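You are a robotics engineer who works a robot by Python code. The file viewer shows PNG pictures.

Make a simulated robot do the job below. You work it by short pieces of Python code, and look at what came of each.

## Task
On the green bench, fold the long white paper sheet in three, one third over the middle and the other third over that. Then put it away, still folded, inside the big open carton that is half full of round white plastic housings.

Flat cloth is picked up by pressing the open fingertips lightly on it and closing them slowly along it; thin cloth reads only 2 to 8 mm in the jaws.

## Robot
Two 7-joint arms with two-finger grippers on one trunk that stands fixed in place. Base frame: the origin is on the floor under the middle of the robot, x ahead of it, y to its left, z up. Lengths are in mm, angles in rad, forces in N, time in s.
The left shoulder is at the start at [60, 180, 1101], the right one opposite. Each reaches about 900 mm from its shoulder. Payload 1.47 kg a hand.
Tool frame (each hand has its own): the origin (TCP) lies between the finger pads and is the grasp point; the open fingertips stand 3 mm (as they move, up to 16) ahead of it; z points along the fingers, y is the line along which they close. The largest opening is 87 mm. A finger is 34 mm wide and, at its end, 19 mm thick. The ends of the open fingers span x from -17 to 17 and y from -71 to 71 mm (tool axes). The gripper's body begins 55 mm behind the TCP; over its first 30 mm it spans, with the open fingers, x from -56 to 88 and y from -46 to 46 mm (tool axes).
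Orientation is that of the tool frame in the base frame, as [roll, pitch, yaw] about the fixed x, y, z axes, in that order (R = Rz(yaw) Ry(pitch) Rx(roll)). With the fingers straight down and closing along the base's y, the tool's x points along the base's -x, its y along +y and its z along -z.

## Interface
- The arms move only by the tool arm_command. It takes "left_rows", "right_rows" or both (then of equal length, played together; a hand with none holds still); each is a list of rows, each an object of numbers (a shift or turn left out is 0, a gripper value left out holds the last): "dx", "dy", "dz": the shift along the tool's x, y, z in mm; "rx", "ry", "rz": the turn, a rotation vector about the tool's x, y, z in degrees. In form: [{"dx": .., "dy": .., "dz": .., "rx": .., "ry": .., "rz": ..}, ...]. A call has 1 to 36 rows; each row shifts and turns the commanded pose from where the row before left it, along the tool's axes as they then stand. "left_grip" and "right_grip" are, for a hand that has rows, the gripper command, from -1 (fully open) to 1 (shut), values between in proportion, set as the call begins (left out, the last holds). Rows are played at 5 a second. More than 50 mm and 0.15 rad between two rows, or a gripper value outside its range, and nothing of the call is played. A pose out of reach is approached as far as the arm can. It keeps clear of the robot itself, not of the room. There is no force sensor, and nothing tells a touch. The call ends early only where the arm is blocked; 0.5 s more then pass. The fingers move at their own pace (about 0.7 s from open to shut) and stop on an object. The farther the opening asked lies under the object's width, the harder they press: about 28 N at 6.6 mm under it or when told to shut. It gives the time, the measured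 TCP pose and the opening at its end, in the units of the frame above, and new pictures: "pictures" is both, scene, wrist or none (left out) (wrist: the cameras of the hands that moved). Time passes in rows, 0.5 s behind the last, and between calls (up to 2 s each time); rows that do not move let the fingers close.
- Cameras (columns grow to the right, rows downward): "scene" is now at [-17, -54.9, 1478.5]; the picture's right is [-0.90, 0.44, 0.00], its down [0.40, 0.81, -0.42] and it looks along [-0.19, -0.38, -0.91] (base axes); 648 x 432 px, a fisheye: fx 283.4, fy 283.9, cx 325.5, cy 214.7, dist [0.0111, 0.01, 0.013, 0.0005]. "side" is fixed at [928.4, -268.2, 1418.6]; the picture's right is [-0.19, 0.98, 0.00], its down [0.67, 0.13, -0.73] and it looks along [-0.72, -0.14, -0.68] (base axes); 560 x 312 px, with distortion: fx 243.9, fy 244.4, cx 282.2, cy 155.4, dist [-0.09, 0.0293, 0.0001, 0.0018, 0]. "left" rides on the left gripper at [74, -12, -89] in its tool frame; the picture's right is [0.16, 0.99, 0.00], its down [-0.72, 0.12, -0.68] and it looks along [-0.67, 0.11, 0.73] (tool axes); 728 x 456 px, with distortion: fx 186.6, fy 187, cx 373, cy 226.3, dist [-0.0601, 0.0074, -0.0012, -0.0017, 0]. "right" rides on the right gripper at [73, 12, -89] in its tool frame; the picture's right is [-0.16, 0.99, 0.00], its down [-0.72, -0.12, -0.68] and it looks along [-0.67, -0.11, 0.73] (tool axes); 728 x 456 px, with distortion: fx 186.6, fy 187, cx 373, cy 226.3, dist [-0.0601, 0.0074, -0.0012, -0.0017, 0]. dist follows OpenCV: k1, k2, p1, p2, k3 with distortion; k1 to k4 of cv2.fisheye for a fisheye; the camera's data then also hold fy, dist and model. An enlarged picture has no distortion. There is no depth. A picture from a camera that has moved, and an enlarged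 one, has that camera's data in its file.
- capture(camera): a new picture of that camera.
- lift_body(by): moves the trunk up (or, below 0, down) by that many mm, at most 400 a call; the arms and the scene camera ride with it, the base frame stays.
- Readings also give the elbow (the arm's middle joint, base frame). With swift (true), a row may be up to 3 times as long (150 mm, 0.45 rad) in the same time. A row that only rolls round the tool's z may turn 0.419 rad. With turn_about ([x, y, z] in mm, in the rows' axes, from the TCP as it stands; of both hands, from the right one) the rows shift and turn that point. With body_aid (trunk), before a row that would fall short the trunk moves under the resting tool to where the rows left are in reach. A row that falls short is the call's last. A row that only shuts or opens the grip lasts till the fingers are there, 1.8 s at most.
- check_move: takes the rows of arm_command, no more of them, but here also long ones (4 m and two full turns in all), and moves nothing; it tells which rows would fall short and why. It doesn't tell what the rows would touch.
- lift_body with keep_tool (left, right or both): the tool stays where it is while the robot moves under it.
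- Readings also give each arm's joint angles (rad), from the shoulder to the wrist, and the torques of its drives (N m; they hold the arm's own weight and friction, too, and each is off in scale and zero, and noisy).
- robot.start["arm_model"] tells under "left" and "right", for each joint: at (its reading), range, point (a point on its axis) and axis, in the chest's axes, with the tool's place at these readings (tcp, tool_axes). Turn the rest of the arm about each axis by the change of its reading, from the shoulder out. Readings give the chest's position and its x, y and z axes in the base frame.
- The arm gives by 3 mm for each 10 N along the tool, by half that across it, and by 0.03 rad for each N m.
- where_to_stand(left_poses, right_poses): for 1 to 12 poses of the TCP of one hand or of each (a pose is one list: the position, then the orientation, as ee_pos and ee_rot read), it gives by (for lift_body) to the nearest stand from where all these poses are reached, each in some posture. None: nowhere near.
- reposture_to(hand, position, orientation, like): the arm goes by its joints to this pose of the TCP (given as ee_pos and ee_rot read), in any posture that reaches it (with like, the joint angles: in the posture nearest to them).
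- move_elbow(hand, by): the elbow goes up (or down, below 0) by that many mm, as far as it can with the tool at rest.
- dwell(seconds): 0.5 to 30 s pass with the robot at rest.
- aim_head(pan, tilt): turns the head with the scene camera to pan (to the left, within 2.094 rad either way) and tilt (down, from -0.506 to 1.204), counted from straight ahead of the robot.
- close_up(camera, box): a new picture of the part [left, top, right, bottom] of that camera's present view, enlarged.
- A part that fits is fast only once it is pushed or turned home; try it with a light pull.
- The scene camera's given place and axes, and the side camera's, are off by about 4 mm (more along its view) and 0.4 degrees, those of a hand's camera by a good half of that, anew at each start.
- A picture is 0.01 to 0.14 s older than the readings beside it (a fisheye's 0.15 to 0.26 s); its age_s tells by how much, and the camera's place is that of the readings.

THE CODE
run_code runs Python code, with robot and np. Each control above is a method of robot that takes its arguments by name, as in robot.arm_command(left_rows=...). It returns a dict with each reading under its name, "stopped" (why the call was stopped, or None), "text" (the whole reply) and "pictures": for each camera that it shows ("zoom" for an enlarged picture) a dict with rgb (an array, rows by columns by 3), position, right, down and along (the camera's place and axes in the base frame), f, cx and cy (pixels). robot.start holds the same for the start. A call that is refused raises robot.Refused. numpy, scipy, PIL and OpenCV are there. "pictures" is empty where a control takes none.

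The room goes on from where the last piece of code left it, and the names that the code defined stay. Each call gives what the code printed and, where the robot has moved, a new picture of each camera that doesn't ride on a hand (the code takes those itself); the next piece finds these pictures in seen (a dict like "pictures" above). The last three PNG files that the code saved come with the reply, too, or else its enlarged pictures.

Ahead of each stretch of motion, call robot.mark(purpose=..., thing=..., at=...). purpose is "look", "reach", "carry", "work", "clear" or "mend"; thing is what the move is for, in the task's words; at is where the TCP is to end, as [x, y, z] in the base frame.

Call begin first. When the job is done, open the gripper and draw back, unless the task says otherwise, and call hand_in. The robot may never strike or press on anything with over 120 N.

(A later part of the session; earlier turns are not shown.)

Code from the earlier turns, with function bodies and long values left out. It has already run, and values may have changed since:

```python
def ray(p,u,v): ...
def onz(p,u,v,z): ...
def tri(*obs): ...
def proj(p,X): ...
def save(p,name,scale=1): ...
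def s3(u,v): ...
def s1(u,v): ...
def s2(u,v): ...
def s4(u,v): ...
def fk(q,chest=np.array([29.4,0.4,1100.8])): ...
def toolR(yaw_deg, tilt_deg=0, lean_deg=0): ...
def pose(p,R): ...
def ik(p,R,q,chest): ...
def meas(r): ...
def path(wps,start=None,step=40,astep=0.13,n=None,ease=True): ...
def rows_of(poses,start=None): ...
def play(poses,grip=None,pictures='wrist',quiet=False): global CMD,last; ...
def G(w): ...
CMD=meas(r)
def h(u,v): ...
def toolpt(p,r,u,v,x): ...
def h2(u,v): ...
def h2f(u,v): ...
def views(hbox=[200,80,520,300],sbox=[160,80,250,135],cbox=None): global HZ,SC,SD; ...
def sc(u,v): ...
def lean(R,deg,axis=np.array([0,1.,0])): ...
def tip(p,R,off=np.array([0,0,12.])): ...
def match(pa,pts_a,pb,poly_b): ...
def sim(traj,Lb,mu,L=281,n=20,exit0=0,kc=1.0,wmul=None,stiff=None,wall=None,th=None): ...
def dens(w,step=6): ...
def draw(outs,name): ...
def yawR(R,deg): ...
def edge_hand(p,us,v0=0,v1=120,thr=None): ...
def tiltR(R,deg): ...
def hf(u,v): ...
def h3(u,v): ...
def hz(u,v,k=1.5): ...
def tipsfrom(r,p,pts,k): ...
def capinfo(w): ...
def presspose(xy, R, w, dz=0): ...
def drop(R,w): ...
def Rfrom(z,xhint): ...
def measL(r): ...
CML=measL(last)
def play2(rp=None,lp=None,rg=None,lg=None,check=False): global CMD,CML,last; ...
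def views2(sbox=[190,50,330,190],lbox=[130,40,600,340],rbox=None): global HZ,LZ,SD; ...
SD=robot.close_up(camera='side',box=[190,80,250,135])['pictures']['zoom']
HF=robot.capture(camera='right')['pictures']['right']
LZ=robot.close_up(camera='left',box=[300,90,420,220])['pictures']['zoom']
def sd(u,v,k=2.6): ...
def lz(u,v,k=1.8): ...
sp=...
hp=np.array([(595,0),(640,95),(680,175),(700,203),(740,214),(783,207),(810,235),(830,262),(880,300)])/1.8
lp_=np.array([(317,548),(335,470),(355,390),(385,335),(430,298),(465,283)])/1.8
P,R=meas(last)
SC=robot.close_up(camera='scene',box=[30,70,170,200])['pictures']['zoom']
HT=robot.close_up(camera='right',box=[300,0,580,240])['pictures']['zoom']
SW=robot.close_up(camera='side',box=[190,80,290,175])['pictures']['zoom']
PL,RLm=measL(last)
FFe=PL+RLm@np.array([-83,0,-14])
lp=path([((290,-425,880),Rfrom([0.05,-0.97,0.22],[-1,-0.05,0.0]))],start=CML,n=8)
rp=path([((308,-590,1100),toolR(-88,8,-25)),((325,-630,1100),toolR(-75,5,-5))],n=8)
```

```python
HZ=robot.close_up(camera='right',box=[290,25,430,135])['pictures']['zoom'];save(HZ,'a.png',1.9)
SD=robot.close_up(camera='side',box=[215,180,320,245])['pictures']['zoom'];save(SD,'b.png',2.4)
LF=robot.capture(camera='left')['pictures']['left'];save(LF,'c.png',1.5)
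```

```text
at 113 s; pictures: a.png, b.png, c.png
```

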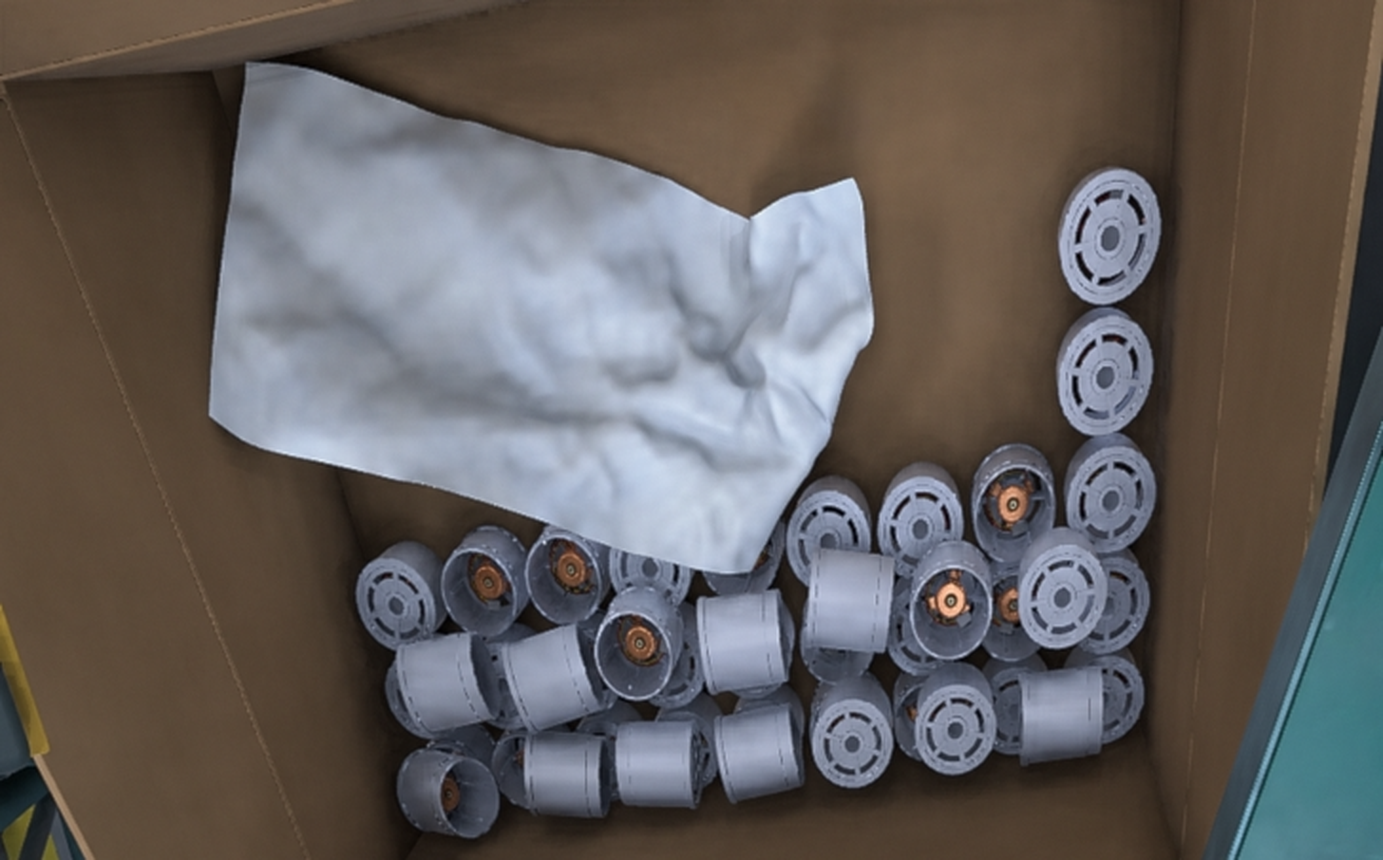

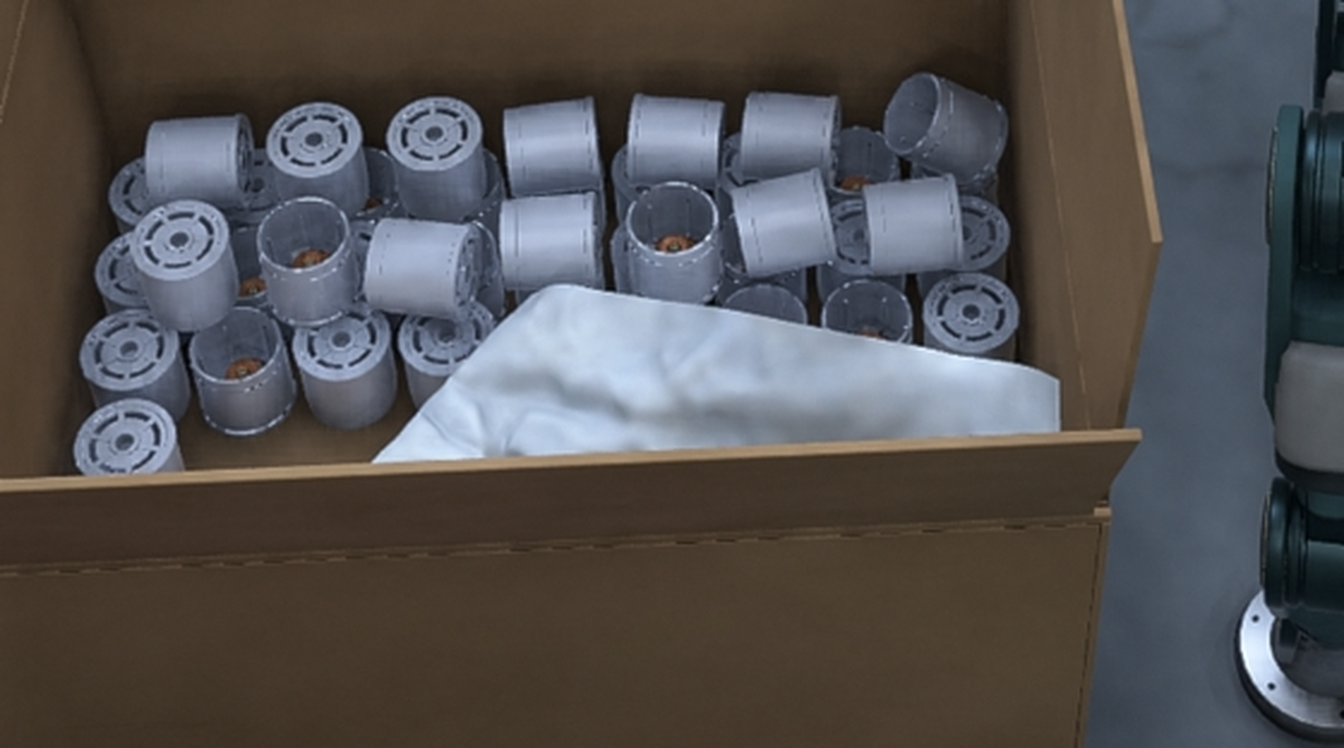

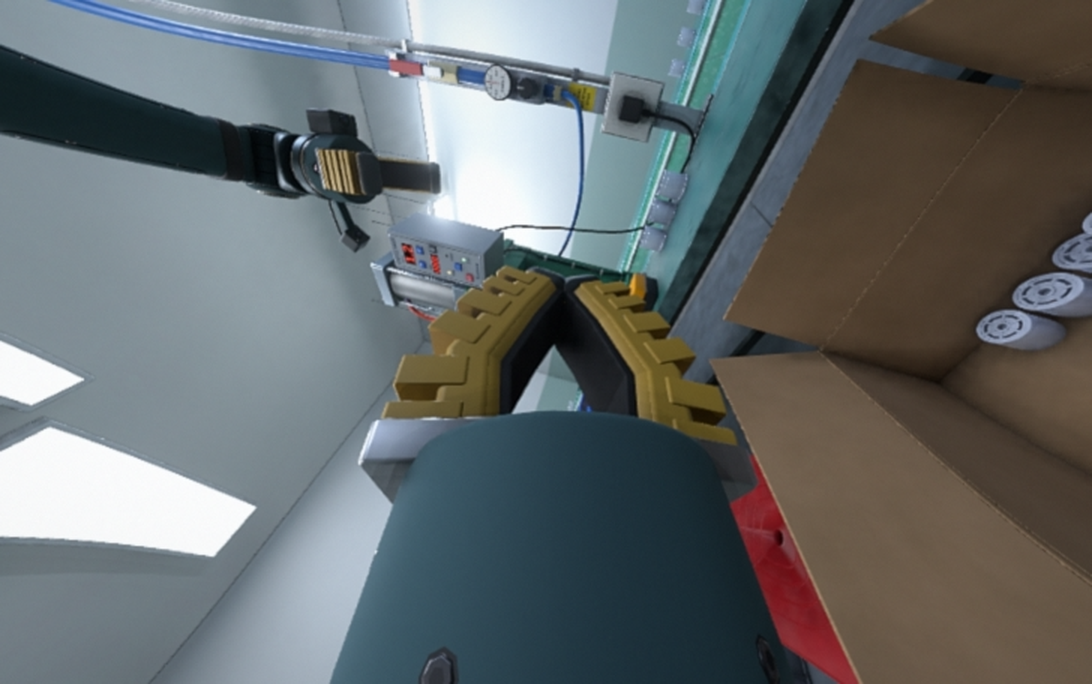

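```python
def hz(u,v,k=1.9): return (HZ,u/k,v/k)
def sd(u,v,k=2.4): return (SD,u/k,v/k)
print(tri(hz(210,415),sd(1060,382)),tri(hz(745,573),sd(550,286)),tri(hz(397,605),sd(970,310)))
hp=np.array([(210,415),(250,447),(340,468),(450,490),(550,525),(650,555),(745,573),(790,500),(830,430),(860,350)])/1.9
sp=np.array([(1060,382),(1030,367),(900,343),(800,325),(650,297),(550,286),(490,335),(430,400),(372,462)])/2.4
for a,o in zip(sp,match(SD,sp,HZ,hp)): print(a*2.4,o)
for uv in [(247,62),(560,150),(750,218),(853,180),(872,330)]: print(uv,[onz(*hz(*uv),z).round() for z in (300,350,400)])
print('floor corner',onz(*hz(322,48),265).round(),onz(*hz(340,478),265).round())
```

```text
(array([ 252.3, -306.3,  409.3]), [3.7, 3.7]) (array([ 203.1, -555.8,  342.9]), [8.0, 8.0]) (array([ 158.7, -357.9,  316.7]), [4.6, 4.6])
[1060.  382.] (array([ 252.3, -306.3,  409.3]), [3.7, 3.7])
[1030.  367.] (array([ 258.3, -317.1,  429.6]), [0.8, 0.8])
[900. 343.] (array([ 241.1, -375.3,  407.1]), [0.2, 0.2])
[800. 325.] (array([ 239.2, -420. ,  406. ]), [0.1, 0.1])
[650. 297.] (array([ 222.7, -493. ,  384.5]), [0.0, 0.0])
[550. 286.] (array([ 215.5, -542.8,  370. ]), [0.2, 0.2])
[490. 335.] (array([ 224.2, -572.2,  335.4]), [0.0, 0.0])
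[430. 400.] (array([ 257.9, -592.2,  325.9]), [0.2, 0.2])
[372. 462.] (array([ 295.7, -607.5,  328.4]), [0.1, 0.1])
(247, 62) [array([ 367., -311.,  300.]), array([ 369., -329.,  350.]), array([ 372., -347.,  400.])]
(560, 150) [array([ 354., -457.,  300.]), array([ 357., -467.,  350.]), array([ 360., -477.,  400.])]
(750, 218) [array([ 342., -549.,  300.]), array([ 345., -554.,  350.]), array([ 349., -558.,  400.])]
(853, 180) [array([ 360., -597.,  300.]), array([ 362., -599.,  350.]), array([ 365., -601.,  400.])]
(872, 330) [array([ 308., -614.,  300.]), array([ 314., -615.,  350.]), array([ 319., -616.,  400.])]
floor corner [ 374. -336.  265.] [ 207. -320.  265.]
at 113 s; pictures: none, as the robot has not moved
```

```python
HZa=HZ;SDa=SD
robot.mark(purpose='mend',thing='paper sheet that fell into the carton: pick it up by its raised long edge',at=[235,-455,400])
RLw=Rfrom([0,-1,0],[-0.6,0,0.8])
lp=path([((380,-280,900),Rfrom([0,-1,0.05],[-0.9,0,0.4])),((470,-130,910),RLw)],start=CML,n=22)
rp=path([((315,-610,1010),toolR(-62,2,-2)),((270,-530,780),toolR(-30,-3,8)),((215,-470,540),toolR(-10,-8,18))],n=22)
if play2(rp,lp,check=True):
    d=[round(np.linalg.norm(a[0]-b[0])) for a,b in zip(rp,lp)];print(d)
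    r=play2(rp,lp,rg=G(50),lg=G(45))
    HF=robot.capture(camera='right')['pictures']['right'];save(HF,'a.png',1.8)
    SD=robot.close_up(camera='side',box=[180,110,340,260])['pictures']['zoom'];save(SD,'b.png',2.4)
```

```text
every row is in reach
[294, 280, 268, 259, 254, 252, 254, 259, 267, 279, 294, 313, 334, 357, 381, 407, 434, 461, 490, 519, 548, 563]
right t 117.6 [ 212.5 -466.5  541. ] err [-2.5  3.5  1. ] [ 0.4  0.4 -0.1] w 51.3 q [1.721, 1.052, 0.435, 2.07, 0.265, -0.213, -0.145] elbow [28.4, -545.5, 1030.3]
left t 117.6 [ 468.9 -129.9  908.5] err [-1.1  0.1 -1.5] [ 0.3 -0.   0.2] w 46.9 q [0.367, 1.075, 0.665, 2.026, -1.772, -0.658, 2.742] elbow [379.1, 321.9, 1107.0]
at 118 s; pictures: scene, side, a.png, b.png
```

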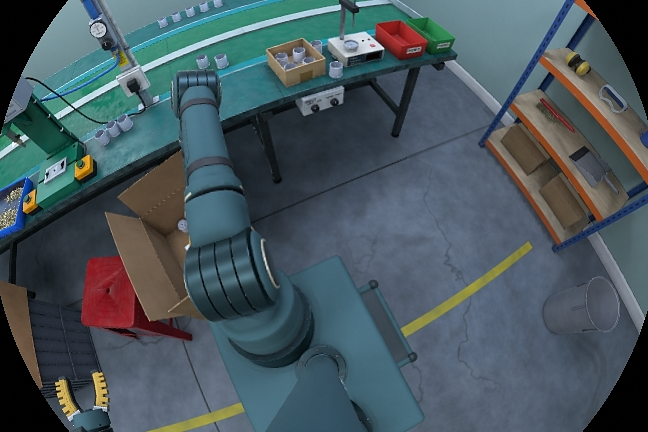

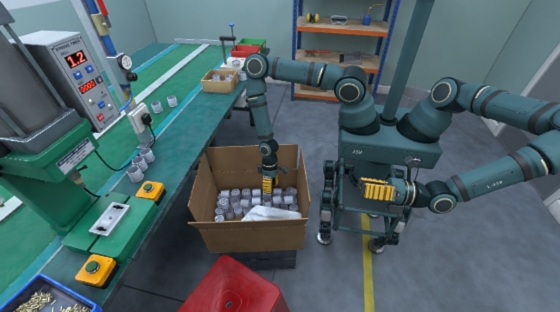

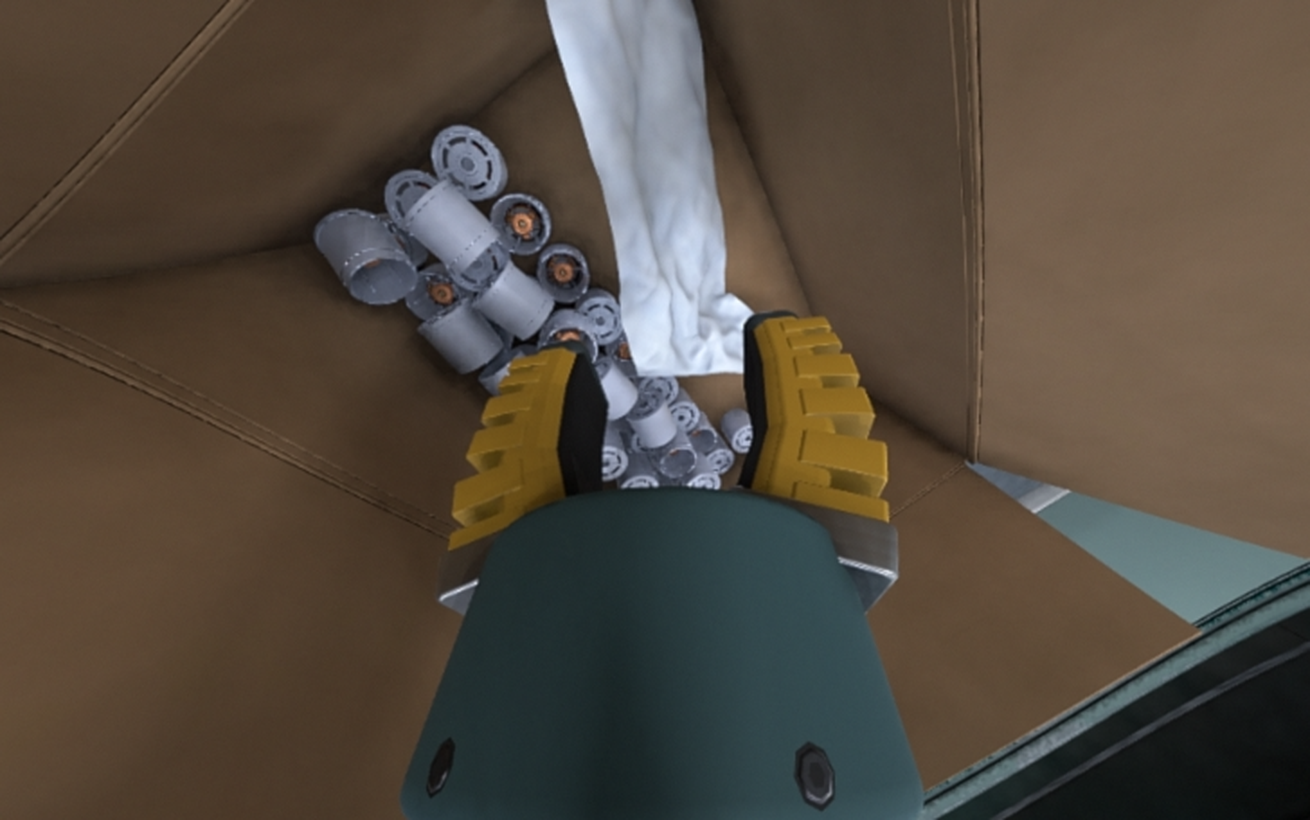

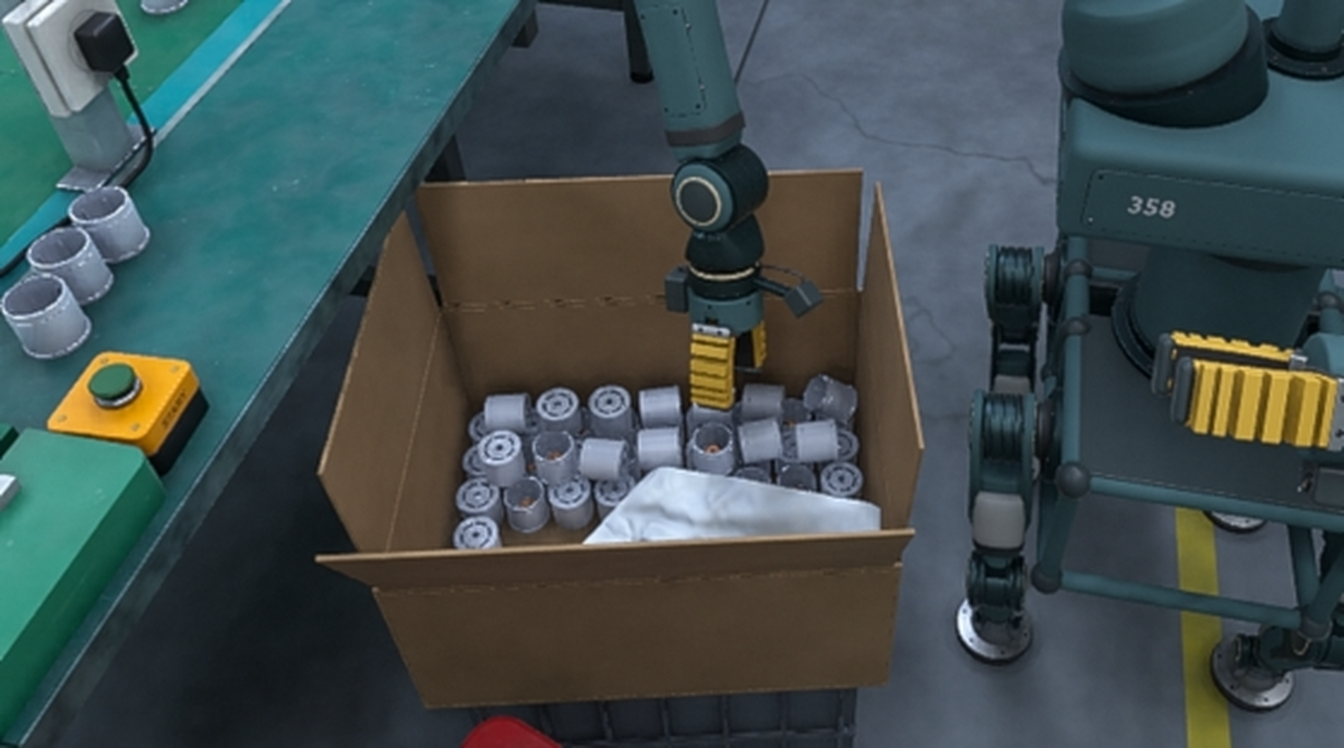

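```python
e1=np.array([(545,0),(560,60),(590,150),(610,215),(620,290),(628,340),(640,372)])/1.8
e0=np.array([(210,415),(250,447),(340,468),(450,490),(550,525),(650,555),(745,573)])/1.9
for a,o,o2 in zip(e1,match(HF,e1,HZa,e0),match(HF,e1,SDa,sp[:6])): print('upper',a*1.8,o,o2)
f1=np.array([(692,0),(705,60),(715,180),(725,250),(725,293),(745,305)])/1.8
f0=np.array([(247,62),(310,70),(440,115),(560,150),(670,178),(750,218),(853,180)])/1.9
for a,o in zip(f1,match(HF,f1,HZa,f0)): print('lower',a*1.8,o)
ch=np.array(last['chest position']);q=np.array(last['right_joint angles'])
for ln in (15,22):
    qq,e=ik(np.array([240,-455,385.]),toolR(-10,-8,ln),q,ch);pts=fk(qq,ch)[2];print(ln,e,qq.round(2),pts[3:6].round())
```

```text
upper [545.   0.] (array([ 241.6, -320.2,  393.4]), [0.0, 0.0]) (array([ 240.1, -323.7,  404. ]), [0.0, 0.0])
upper [560.  60.] (array([ 238.6, -341.6,  387.1]), [0.1, 0.1]) (array([ 236.9, -345. ,  400.2]), [0.1, 0.1])
upper [590. 150.] (array([ 236. , -384.4,  385.9]), [0.0, 0.0]) (array([ 234.6, -385.3,  398.1]), [0.0, 0.0])
upper [610. 215.] (array([ 233. , -421.3,  382.8]), [0.0, 0.0]) (array([ 231.7, -420.5,  394.9]), [0.1, 0.1])
upper [620. 290.] (array([ 220.3, -473.4,  365.1]), [0.0, 0.0]) (array([ 219.6, -469.5,  379. ]), [0.3, 0.3])
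upper [628. 340.] (array([ 209.9, -522.8,  344. ]), [0.1, 0.1]) (array([ 209.7, -514.6,  364. ]), [0.1, 0.1])
upper [640. 372.] (array([ 207.8, -559.9,  340.5]), [0.0, 0.0]) (array([ 208.2, -547.1,  360.9]), [1.9, 1.9])
lower [692.   0.] (array([ 366.5, -309.9,  283.9]), [0.0, 0.0])
lower [705.  60.] (array([ 365.5, -348.1,  285.2]), [0.2, 0.2])
lower [715. 180.] (array([ 354.5, -435.9,  273.1]), [0.2, 0.2])
lower [725. 250.] (array([ 349.2, -503.4,  269.9]), [0.0, 0.0])
lower [725. 293.] (array([ 341.5, -553.6,  257.8]), [0.0, 0.0])
lower [745. 305.] (array([ 344.9, -558.2,  302.3]), [0.1, 0.1])
15 0.003412771355491345 [ 1.56  1.46  0.33  1.61  0.28 -0.19 -0.16] [[  77. -526.  884.]
 [ 113. -533.  776.]
 [ 187. -473.  569.]]
22 0.0035908211861419284 [ 1.72  1.52  0.46  1.62  0.12 -0.19 -0.22] [[  21. -516.  864.]
 [  64. -525.  759.]
 [ 165. -469.  562.]]
at 118 s; pictures: none, as the robot has not moved
```

```python
Rp=toolR(-9,-9,17)
gp=np.array([244,-465,356.])-11*Rp[:,2]
rp=path([(gp-90*Rp[:,2]+[-4,0,0],Rp),(gp,Rp)],n=9)
if play2(rp,None,check=True):
    r=play2(rp,None)
    HZ=robot.close_up(camera='right',box=[200,0,560,300])['pictures']['zoom'];save(HZ,'a.png',1.6)
    SD=robot.close_up(camera='side',box=[210,140,320,240])['pictures']['zoom'];save(SD,'b.png',2.2)
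```

```text
every row is in reach
right t 119.9 [ 236.8 -463.9  366. ] err [-3.8  2.3 -0.4] [ 0.2  0.2 -0.1] w 51.3 q [1.583, 1.51, 0.34, 1.513, 0.213, -0.105, -0.164] elbow [68.1, -520.2, 863.7]
left t 119.9 [ 469.  -130.2  908.3] err [-1.  -0.2 -1.7] [ 0.3 -0.1  0.1] w 46.9 q [0.365, 1.075, 0.665, 2.026, -1.77, -0.658, 2.74] elbow [380.1, 320.1, 1108.1]
at 120 s; pictures: scene, side, a.png, b.png
```

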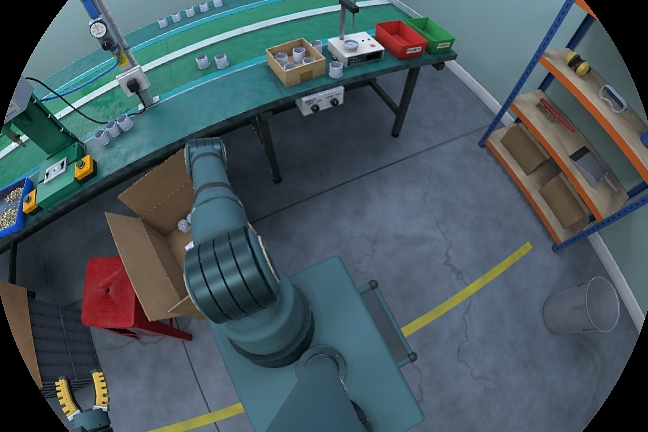

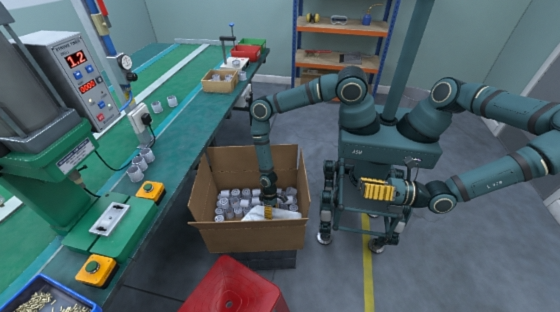

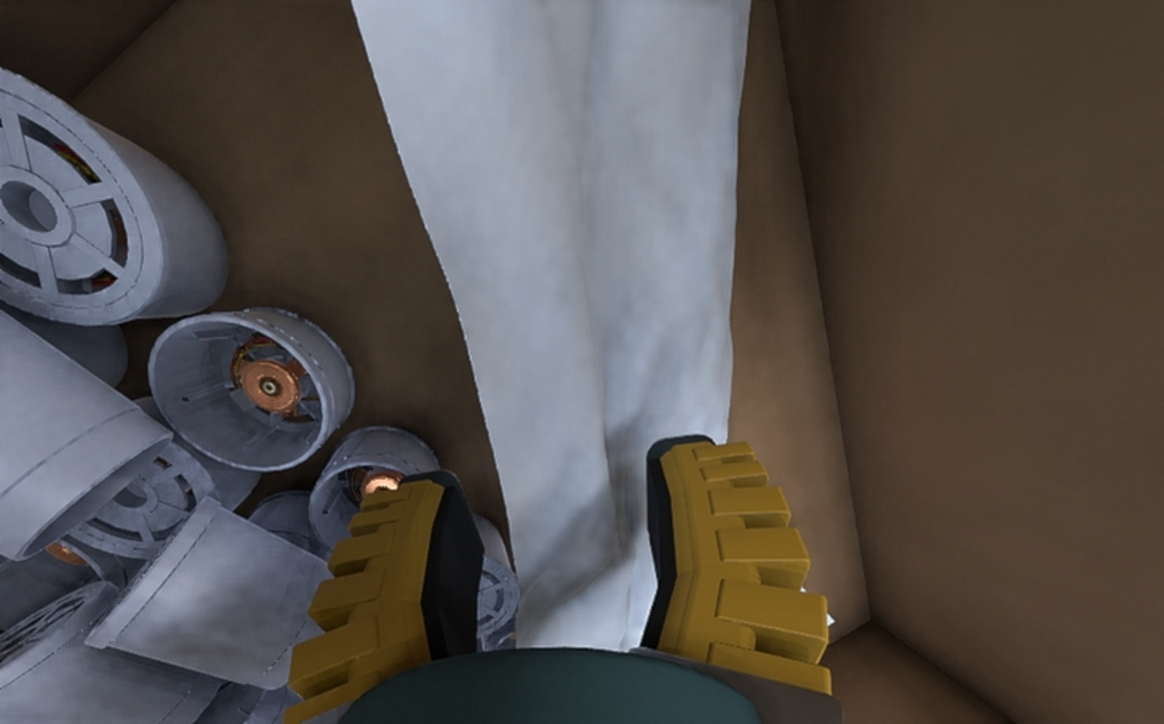

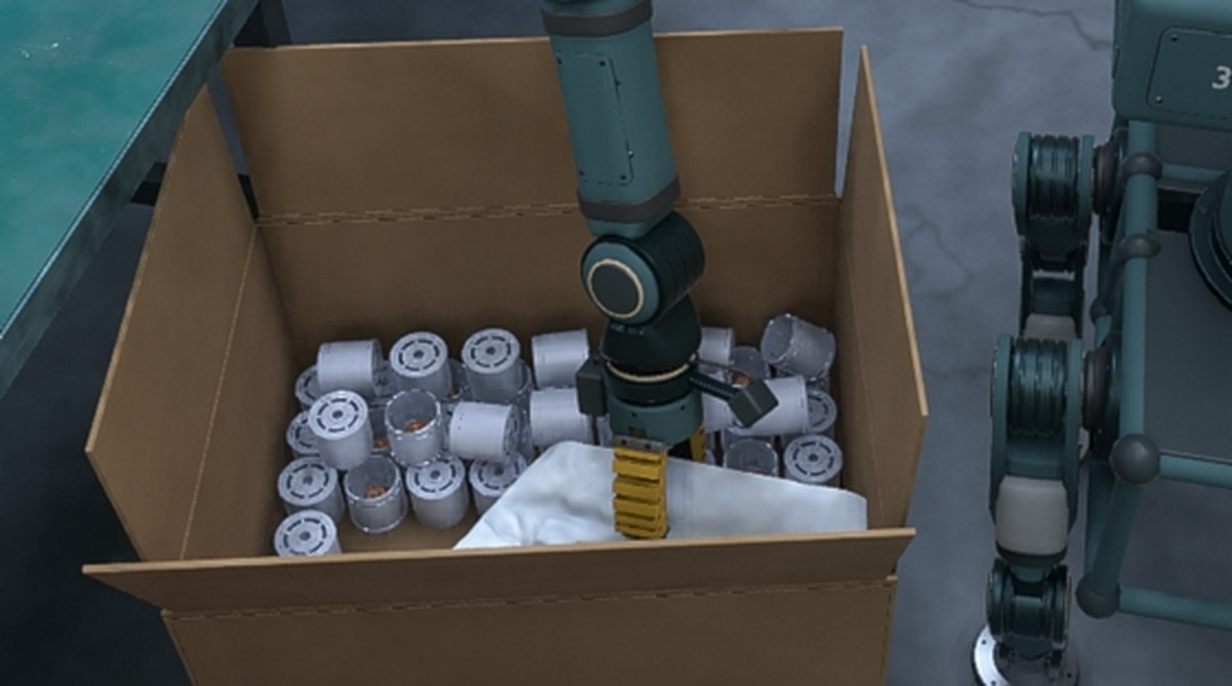

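```python
r=play([CMD],grip=1)
p=CMD[0].copy()
r=play(path([(p+[6,-12,40],Rp),(p+[14,-35,110],toolR(-9,-6,10))],n=6))
HF=robot.capture(camera='right')['pictures']['right'];save(HF,'a.png',1.6)
SD=robot.close_up(camera='side',box=[200,130,320,240])['pictures']['zoom'];save(SD,'b.png',2.2)
```

```text
t 120.8 pos [ 238.7 -463.7  364.3] err [-1.9  2.5 -2.1] roterr [ 0.18  0.18 -0.14] w 0.2 stop None
   q [1.581, 1.511, 0.34, 1.511, 0.213, -0.105, -0.162] tau [-1.07, -16.83, 3.85, 0.63, -0.07, 0.24, 0.04]
t 122.6 pos [ 252.9 -500.   475.1] err [-1.7  1.2 -1.3] roterr [ 0.4  -0.   -0.05] w 0.2 stop None
   q [1.358, 1.157, 0.164, 1.768, 0.403, -0.089, -0.033] tau [-1.95, -19.26, 1.97, -0.41, 0.06, 0.21, 0.06]
at 124 s; pictures: scene, side, a.png, b.png
```

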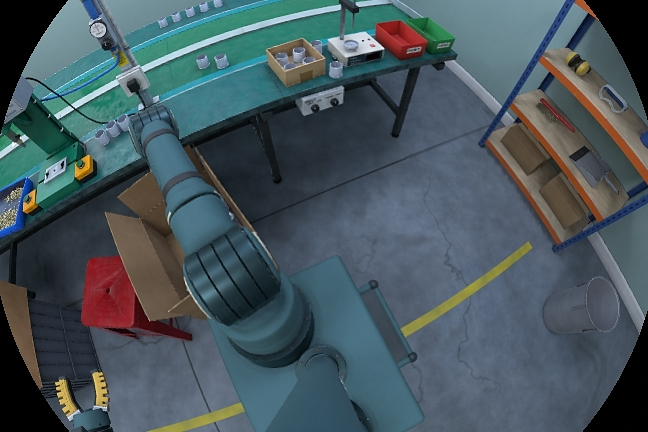

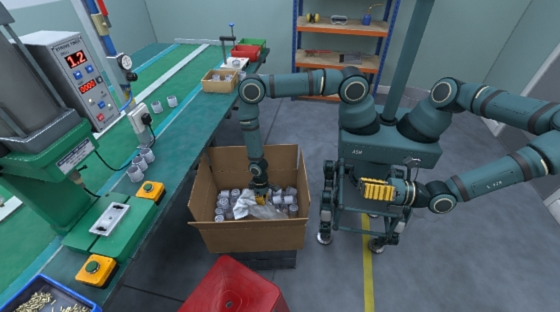

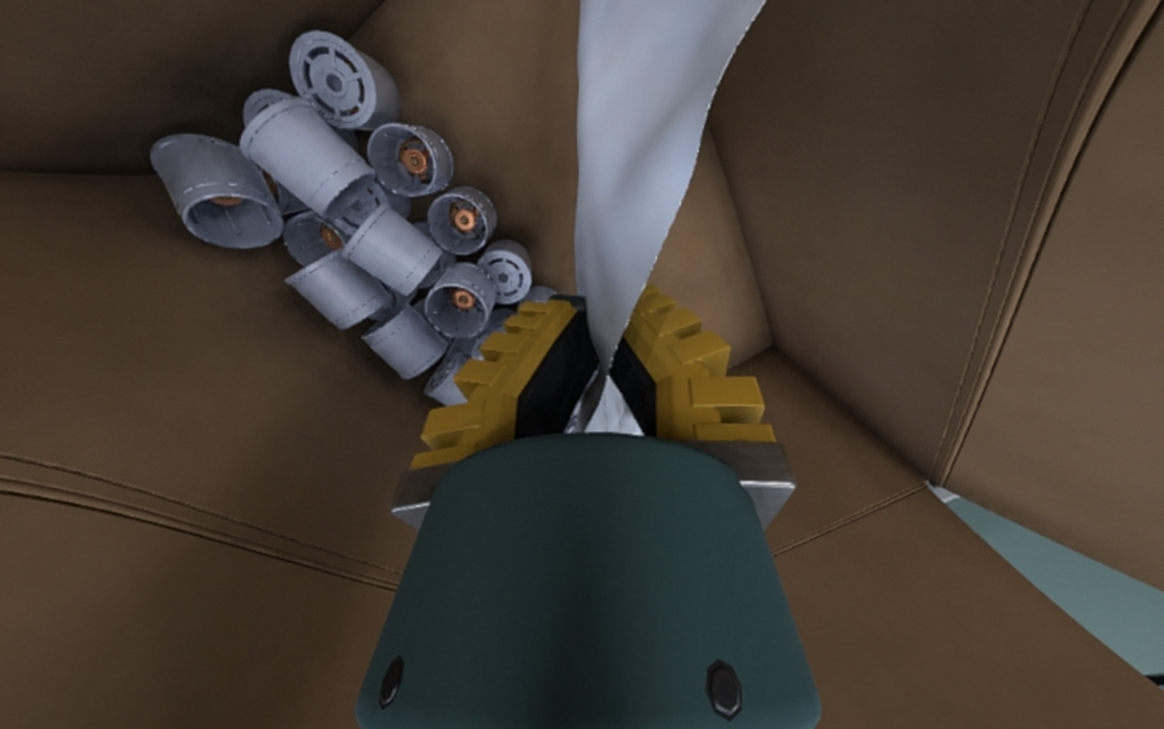

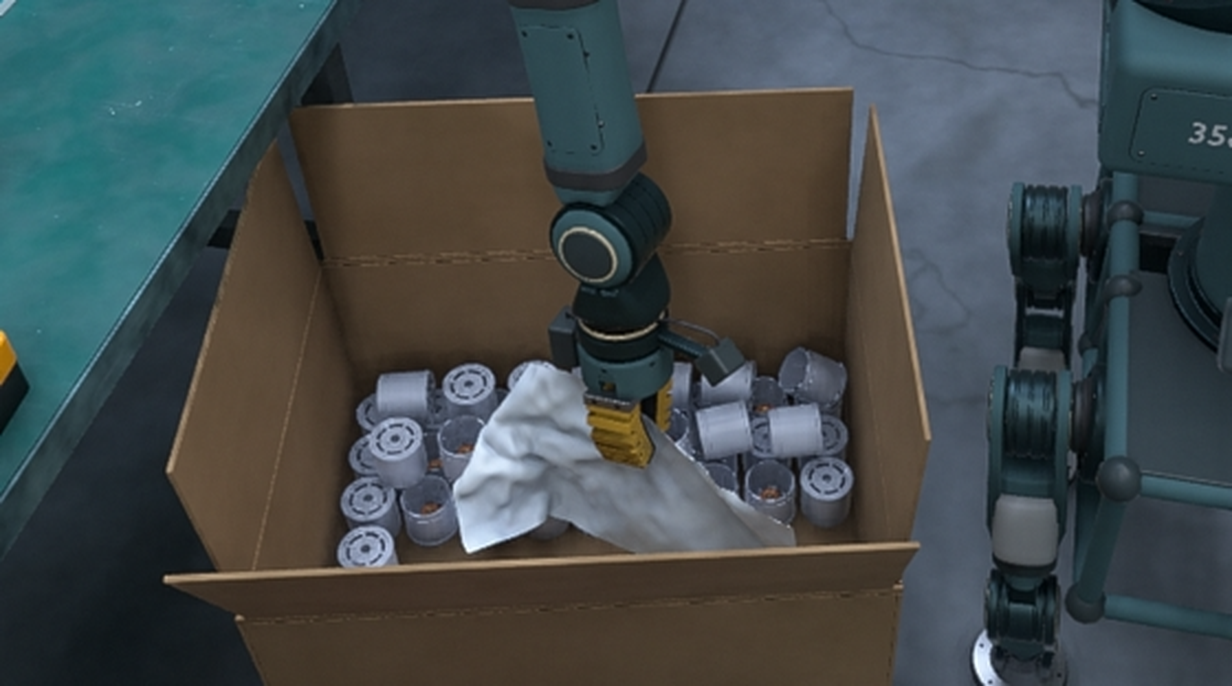

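```python
robot.mark(purpose='mend',thing='paper sheet: lift it out of the carton to the left hand',at=[290,-560,990])
rp=path([((258,-520,700),toolR(-6,-4,8)),((285,-560,990),toolR(0,-3,8))],step=38)
if play2(rp,None,check=True):
    r=play2(rp,None)
    HF=robot.capture(camera='right')['pictures']['right'];save(HF,'a.png',1.6)
    SD=robot.close_up(camera='side',box=[175,85,305,175])['pictures']['zoom'];save(SD,'b.png',2.4)
    LZ=robot.close_up(camera='left',box=[250,40,500,260])['pictures']['zoom'];save(LZ,'c.png',1.6)
```

```text
every row is in reach
right t 127.5 [ 284.2 -558.5  988.1] err [-0.8  1.5 -1.9] [0.1 0.2 0.1] w 0.2 q [0.552, -0.014, -0.44, 1.89, -0.061, 0.944, 0.578] elbow [78.8, -331.1, 1335.3]
left t 127.5 [ 469.1 -130.3  908.2] err [-0.9 -0.3 -1.8] [ 0.3 -0.1  0.1] w 46.9 q [0.365, 1.075, 0.665, 2.026, -1.77, -0.658, 2.74] elbow [380.1, 320.1, 1108.1]
at 130 s; pictures: scene, side, a.png, b.png, c.png
```

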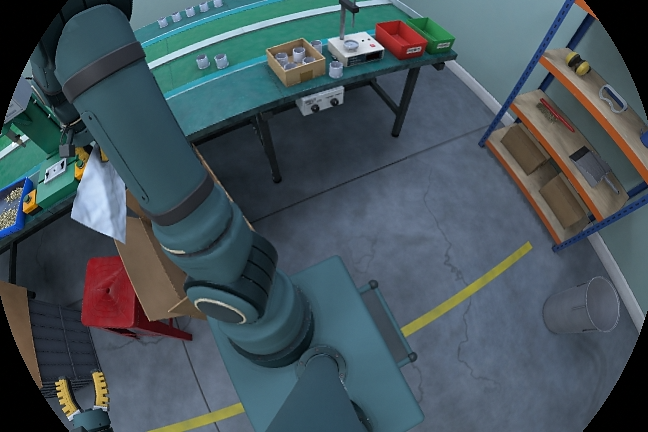

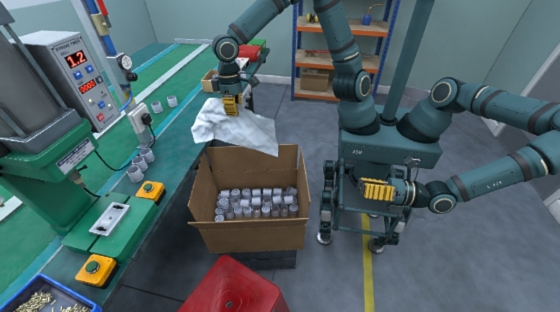

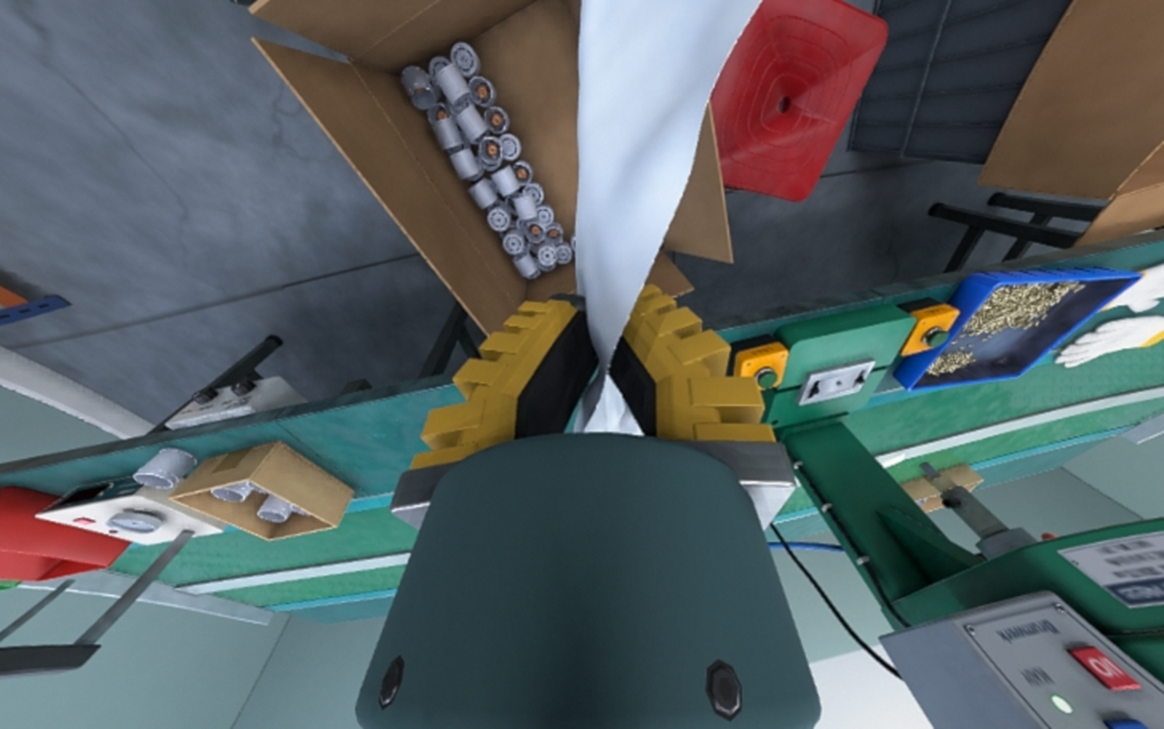

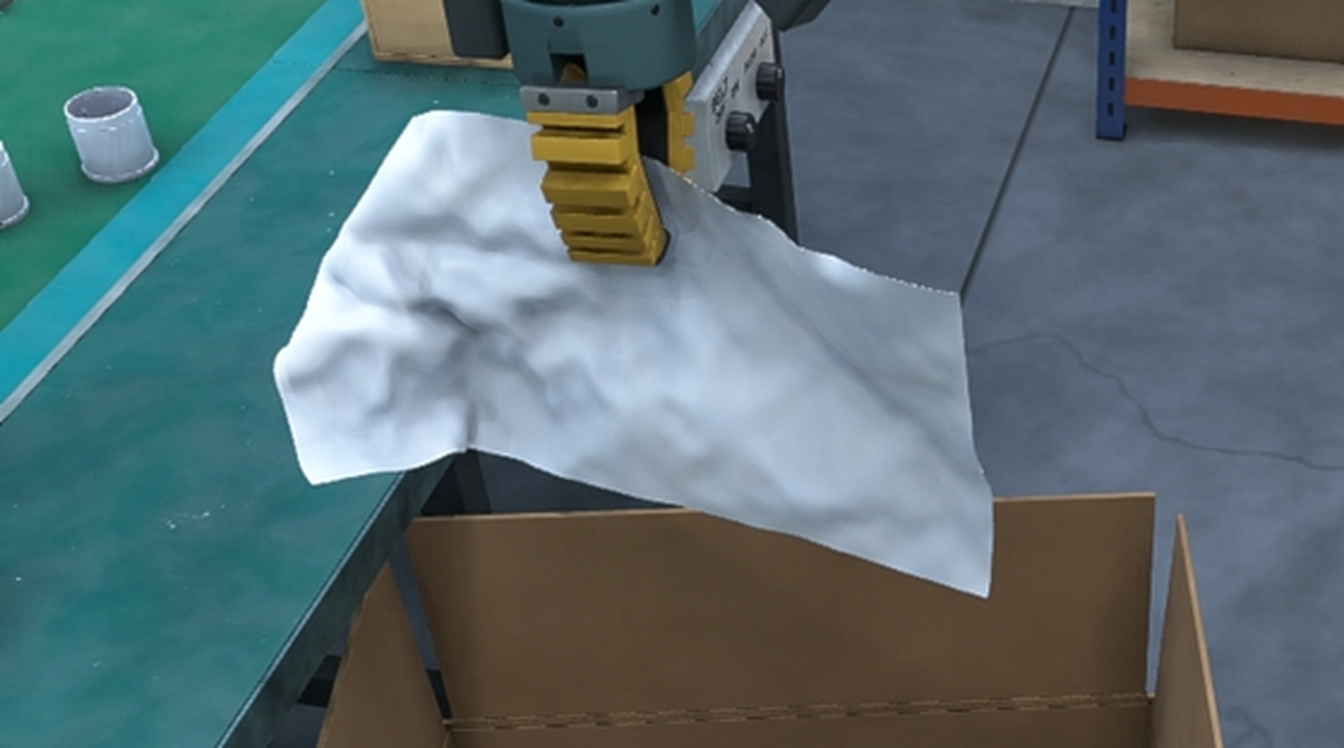

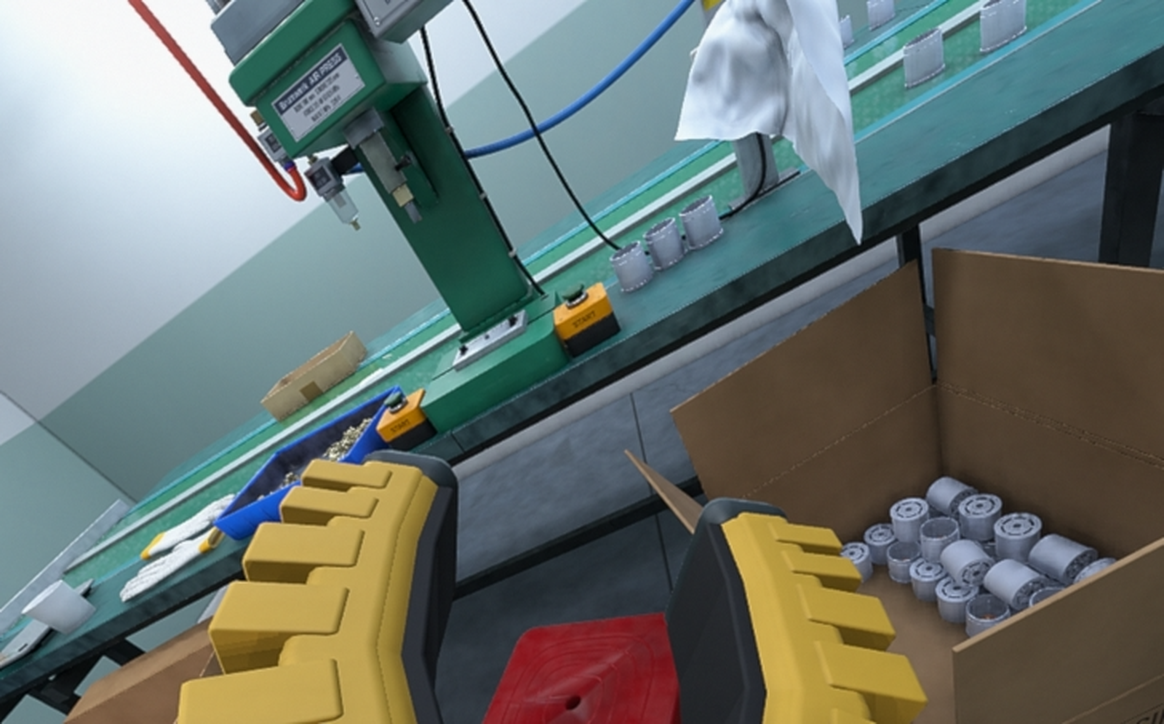

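```python
SC=robot.close_up(camera='scene',box=[50,130,160,260])['pictures']['zoom'];save(SC,'a.png',1.5)
LZ2=robot.close_up(camera='left',box=[380,0,500,140])['pictures']['zoom'];save(LZ2,'b.png',1.8)
print(tri(sd(988,597),(LZ,861/1.6,244/1.6)),'NF',tri(sd(313,485),(LZ,676/1.6,139/1.6)))
```

```text
(array([ 328.7, -400.4,  846.1]), [1.2, 1.2]) NF (array([ 374. , -670.6,  901.4]), [0.6, 0.6])
at 133 s; pictures: a.png, b.png
```

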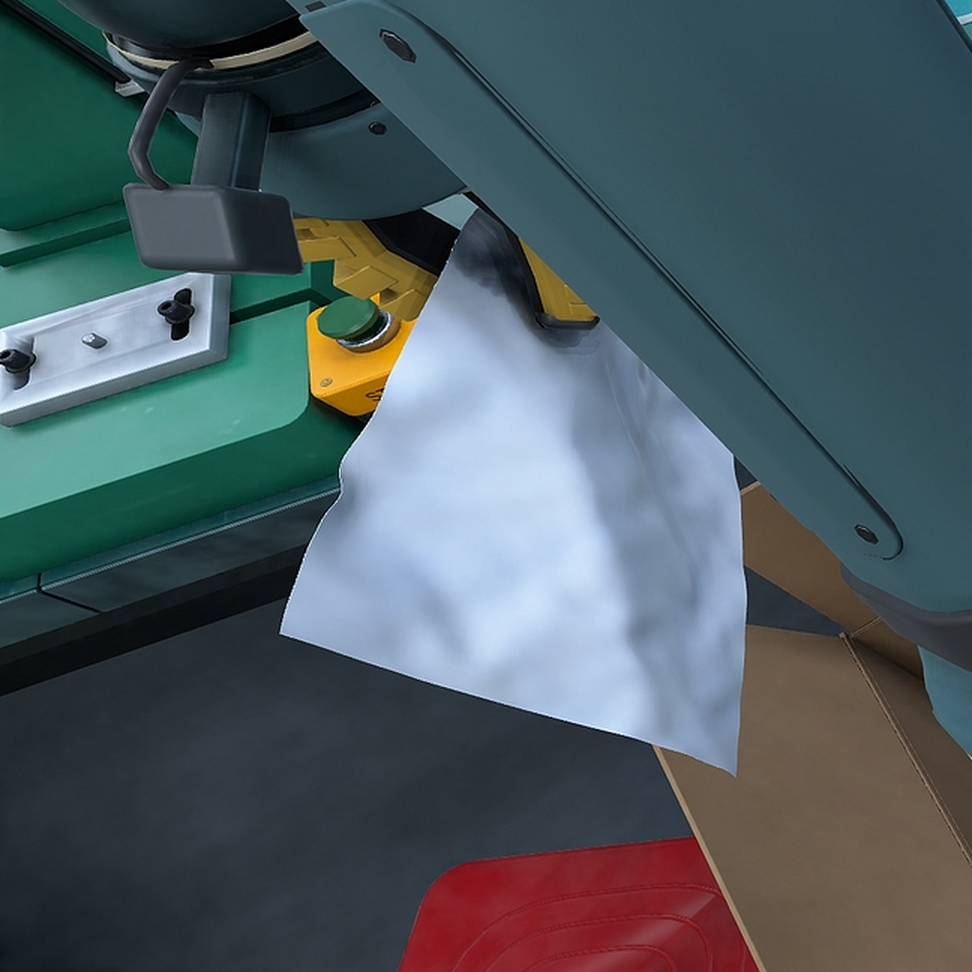

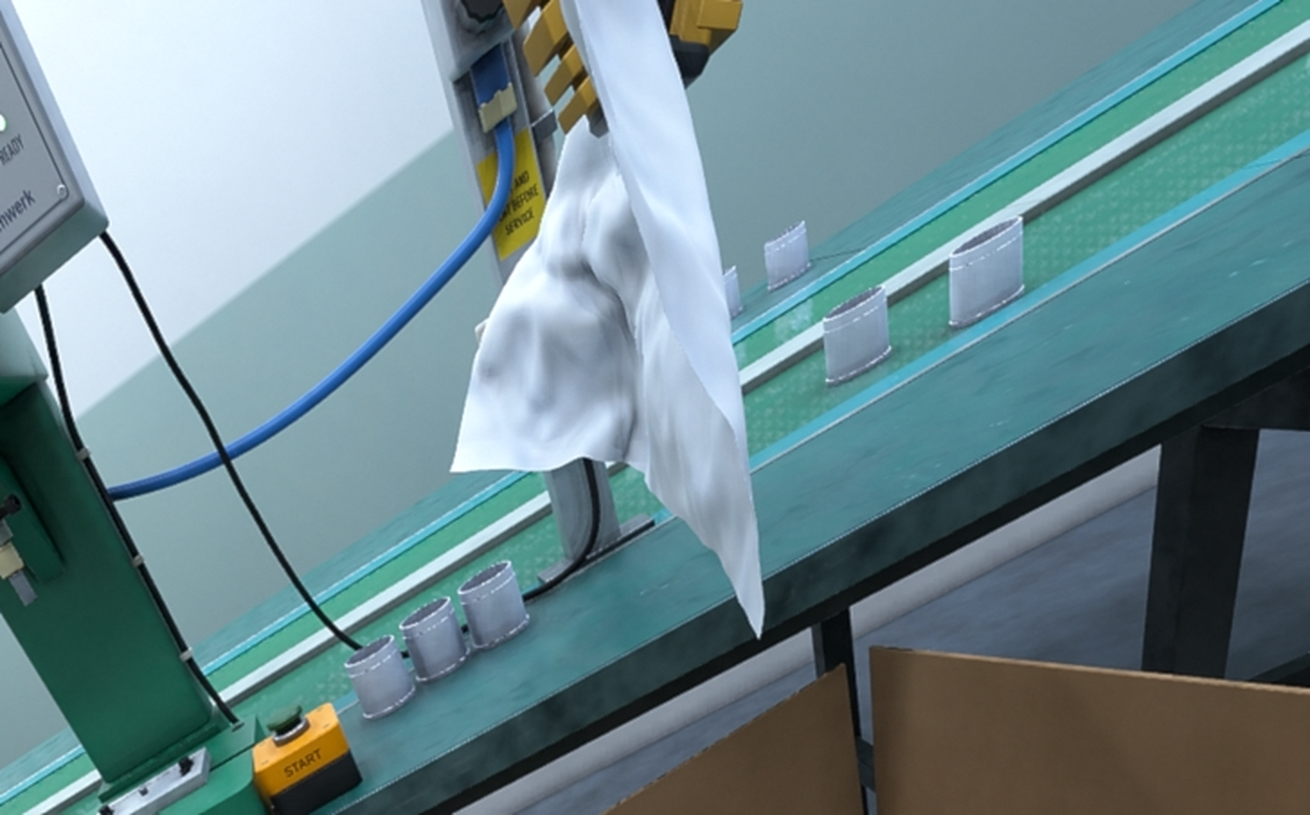

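```python
FB=tri(sd(960,293),sc(280,633));FF=tri(sd(988,597),sc(737,776));print(FB,FF)
scp=np.array([(280,633),(400,675),(510,708),(650,743),(737,776)])/1.5
sp=np.array([(960,293),(968,380),(975,450),(993,500),(988,597)])/2.4
for a,o in zip(scp,match(SC,scp,SD,sp)): print(a*1.5,o)
scp=np.array([(280,633),(305,555),(340,480),(375,410),(415,320),(465,220)])/1.5
sp=np.array([(960,293),(880,275),(825,255),(800,246),(760,218),(700,190),(645,157)])/2.4
for a,o in zip(scp,match(SC,scp,SD,sp)): print('top edge',a*1.5,o)
scp=np.array([(737,776),(745,600),(735,460)])/1.5
sp=np.array([(988,597),(850,550),(700,510),(560,475),(470,448)])/2.4
for a,o in zip(scp,match(SC,scp,SD,sp)): print('low edge',a*1.5,o)
```

```text
(array([ 346. , -409.5, 1014.1]), [6.0, 6.0]) (array([ 328.6, -405.9,  848.6]), [6.5, 6.5])
[280. 633.] (array([ 346. , -409.5, 1014.1]), [6.0, 6.0])
[400. 675.] (array([ 335.9, -406.7,  989.3]), [0.0, 0.0])
[510. 708.] (array([ 331.5, -405.9,  954.5]), [0.0, 0.0])
[650. 743.] (array([ 320.5, -403.9,  907.3]), [0.1, 0.1])
[737. 776.] (array([ 317.3, -401.3,  866.6]), [0.0, 0.0])
top edge [280. 633.] (array([ 348.6, -418. , 1013.6]), [0.1, 0.1])
top edge [305. 555.] (array([ 341.5, -446.2, 1013.8]), [0.1, 0.1])
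top edge [340. 480.] (array([ 330.4, -472.7, 1014.5]), [0.0, 0.0])
top edge [375. 410.] (array([ 317.2, -496.3, 1016.9]), [0.1, 0.1])
top edge [415. 320.] (array([ 301.1, -529.3, 1019.9]), [0.0, 0.0])
top edge [465. 220.] (array([ 278.4, -553.4, 1020.1]), [11.1, 11.1])
low edge [737. 776.] (array([ 329.1, -413.3,  848.5]), [0.2, 0.2])
low edge [745. 600.] (array([ 312.6, -499.9,  852.6]), [0.2, 0.2])
low edge [735. 460.] (array([ 304.5, -579. ,  857.7]), [0.1, 0.1])
at 133 s; pictures: none, as the robot has not moved
```

```python
robot.mark(purpose='mend',thing='far end of the paper sheet: take it with the left hand',at=[321,-433,931])
RLh=Rfrom([-0.17,-0.98,0.03],[0.05,0,1])
g=np.array([319,-444,931.])-11*RLh[:,2]
lp=path([((385,-255,925),Rfrom([-.1,-1,0.02],[-0.25,0,1])),(g-75*RLh[:,2],RLh),(g,RLh)],start=CML,step=32)
if play2(None,lp,check=True):
    r=play2(None,lp)
    SD=robot.close_up(camera='side',box=[185,85,325,180])['pictures']['zoom'];save(SD,'b.png',2.4)
    LZ=robot.close_up(camera='left',box=[200,30,540,300])['pictures']['zoom'];save(LZ,'c.png',1.6)
```

```text
every row is in reach
right t 136.1 [ 284.2 -558.4  988.2] err [-0.8  1.6 -1.8] [-0.   0.1  0.1] w 0.2 q [0.55, -0.019, -0.436, 1.883, -0.065, 0.955, 0.583] elbow [75.5, -333.0, 1330.8]
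left t 136.1 [ 321.  -433.4  929.9] err [ 0.1 -0.2 -0.8] [-0.2 -0.  -0. ] w 46.9 q [-0.138, 1.667, 1.065, 1.689, -1.07, -0.22, 2.634] elbow [414.0, 84.9, 979.0]
at 137 s; pictures: scene, side, b.png, c.png
```

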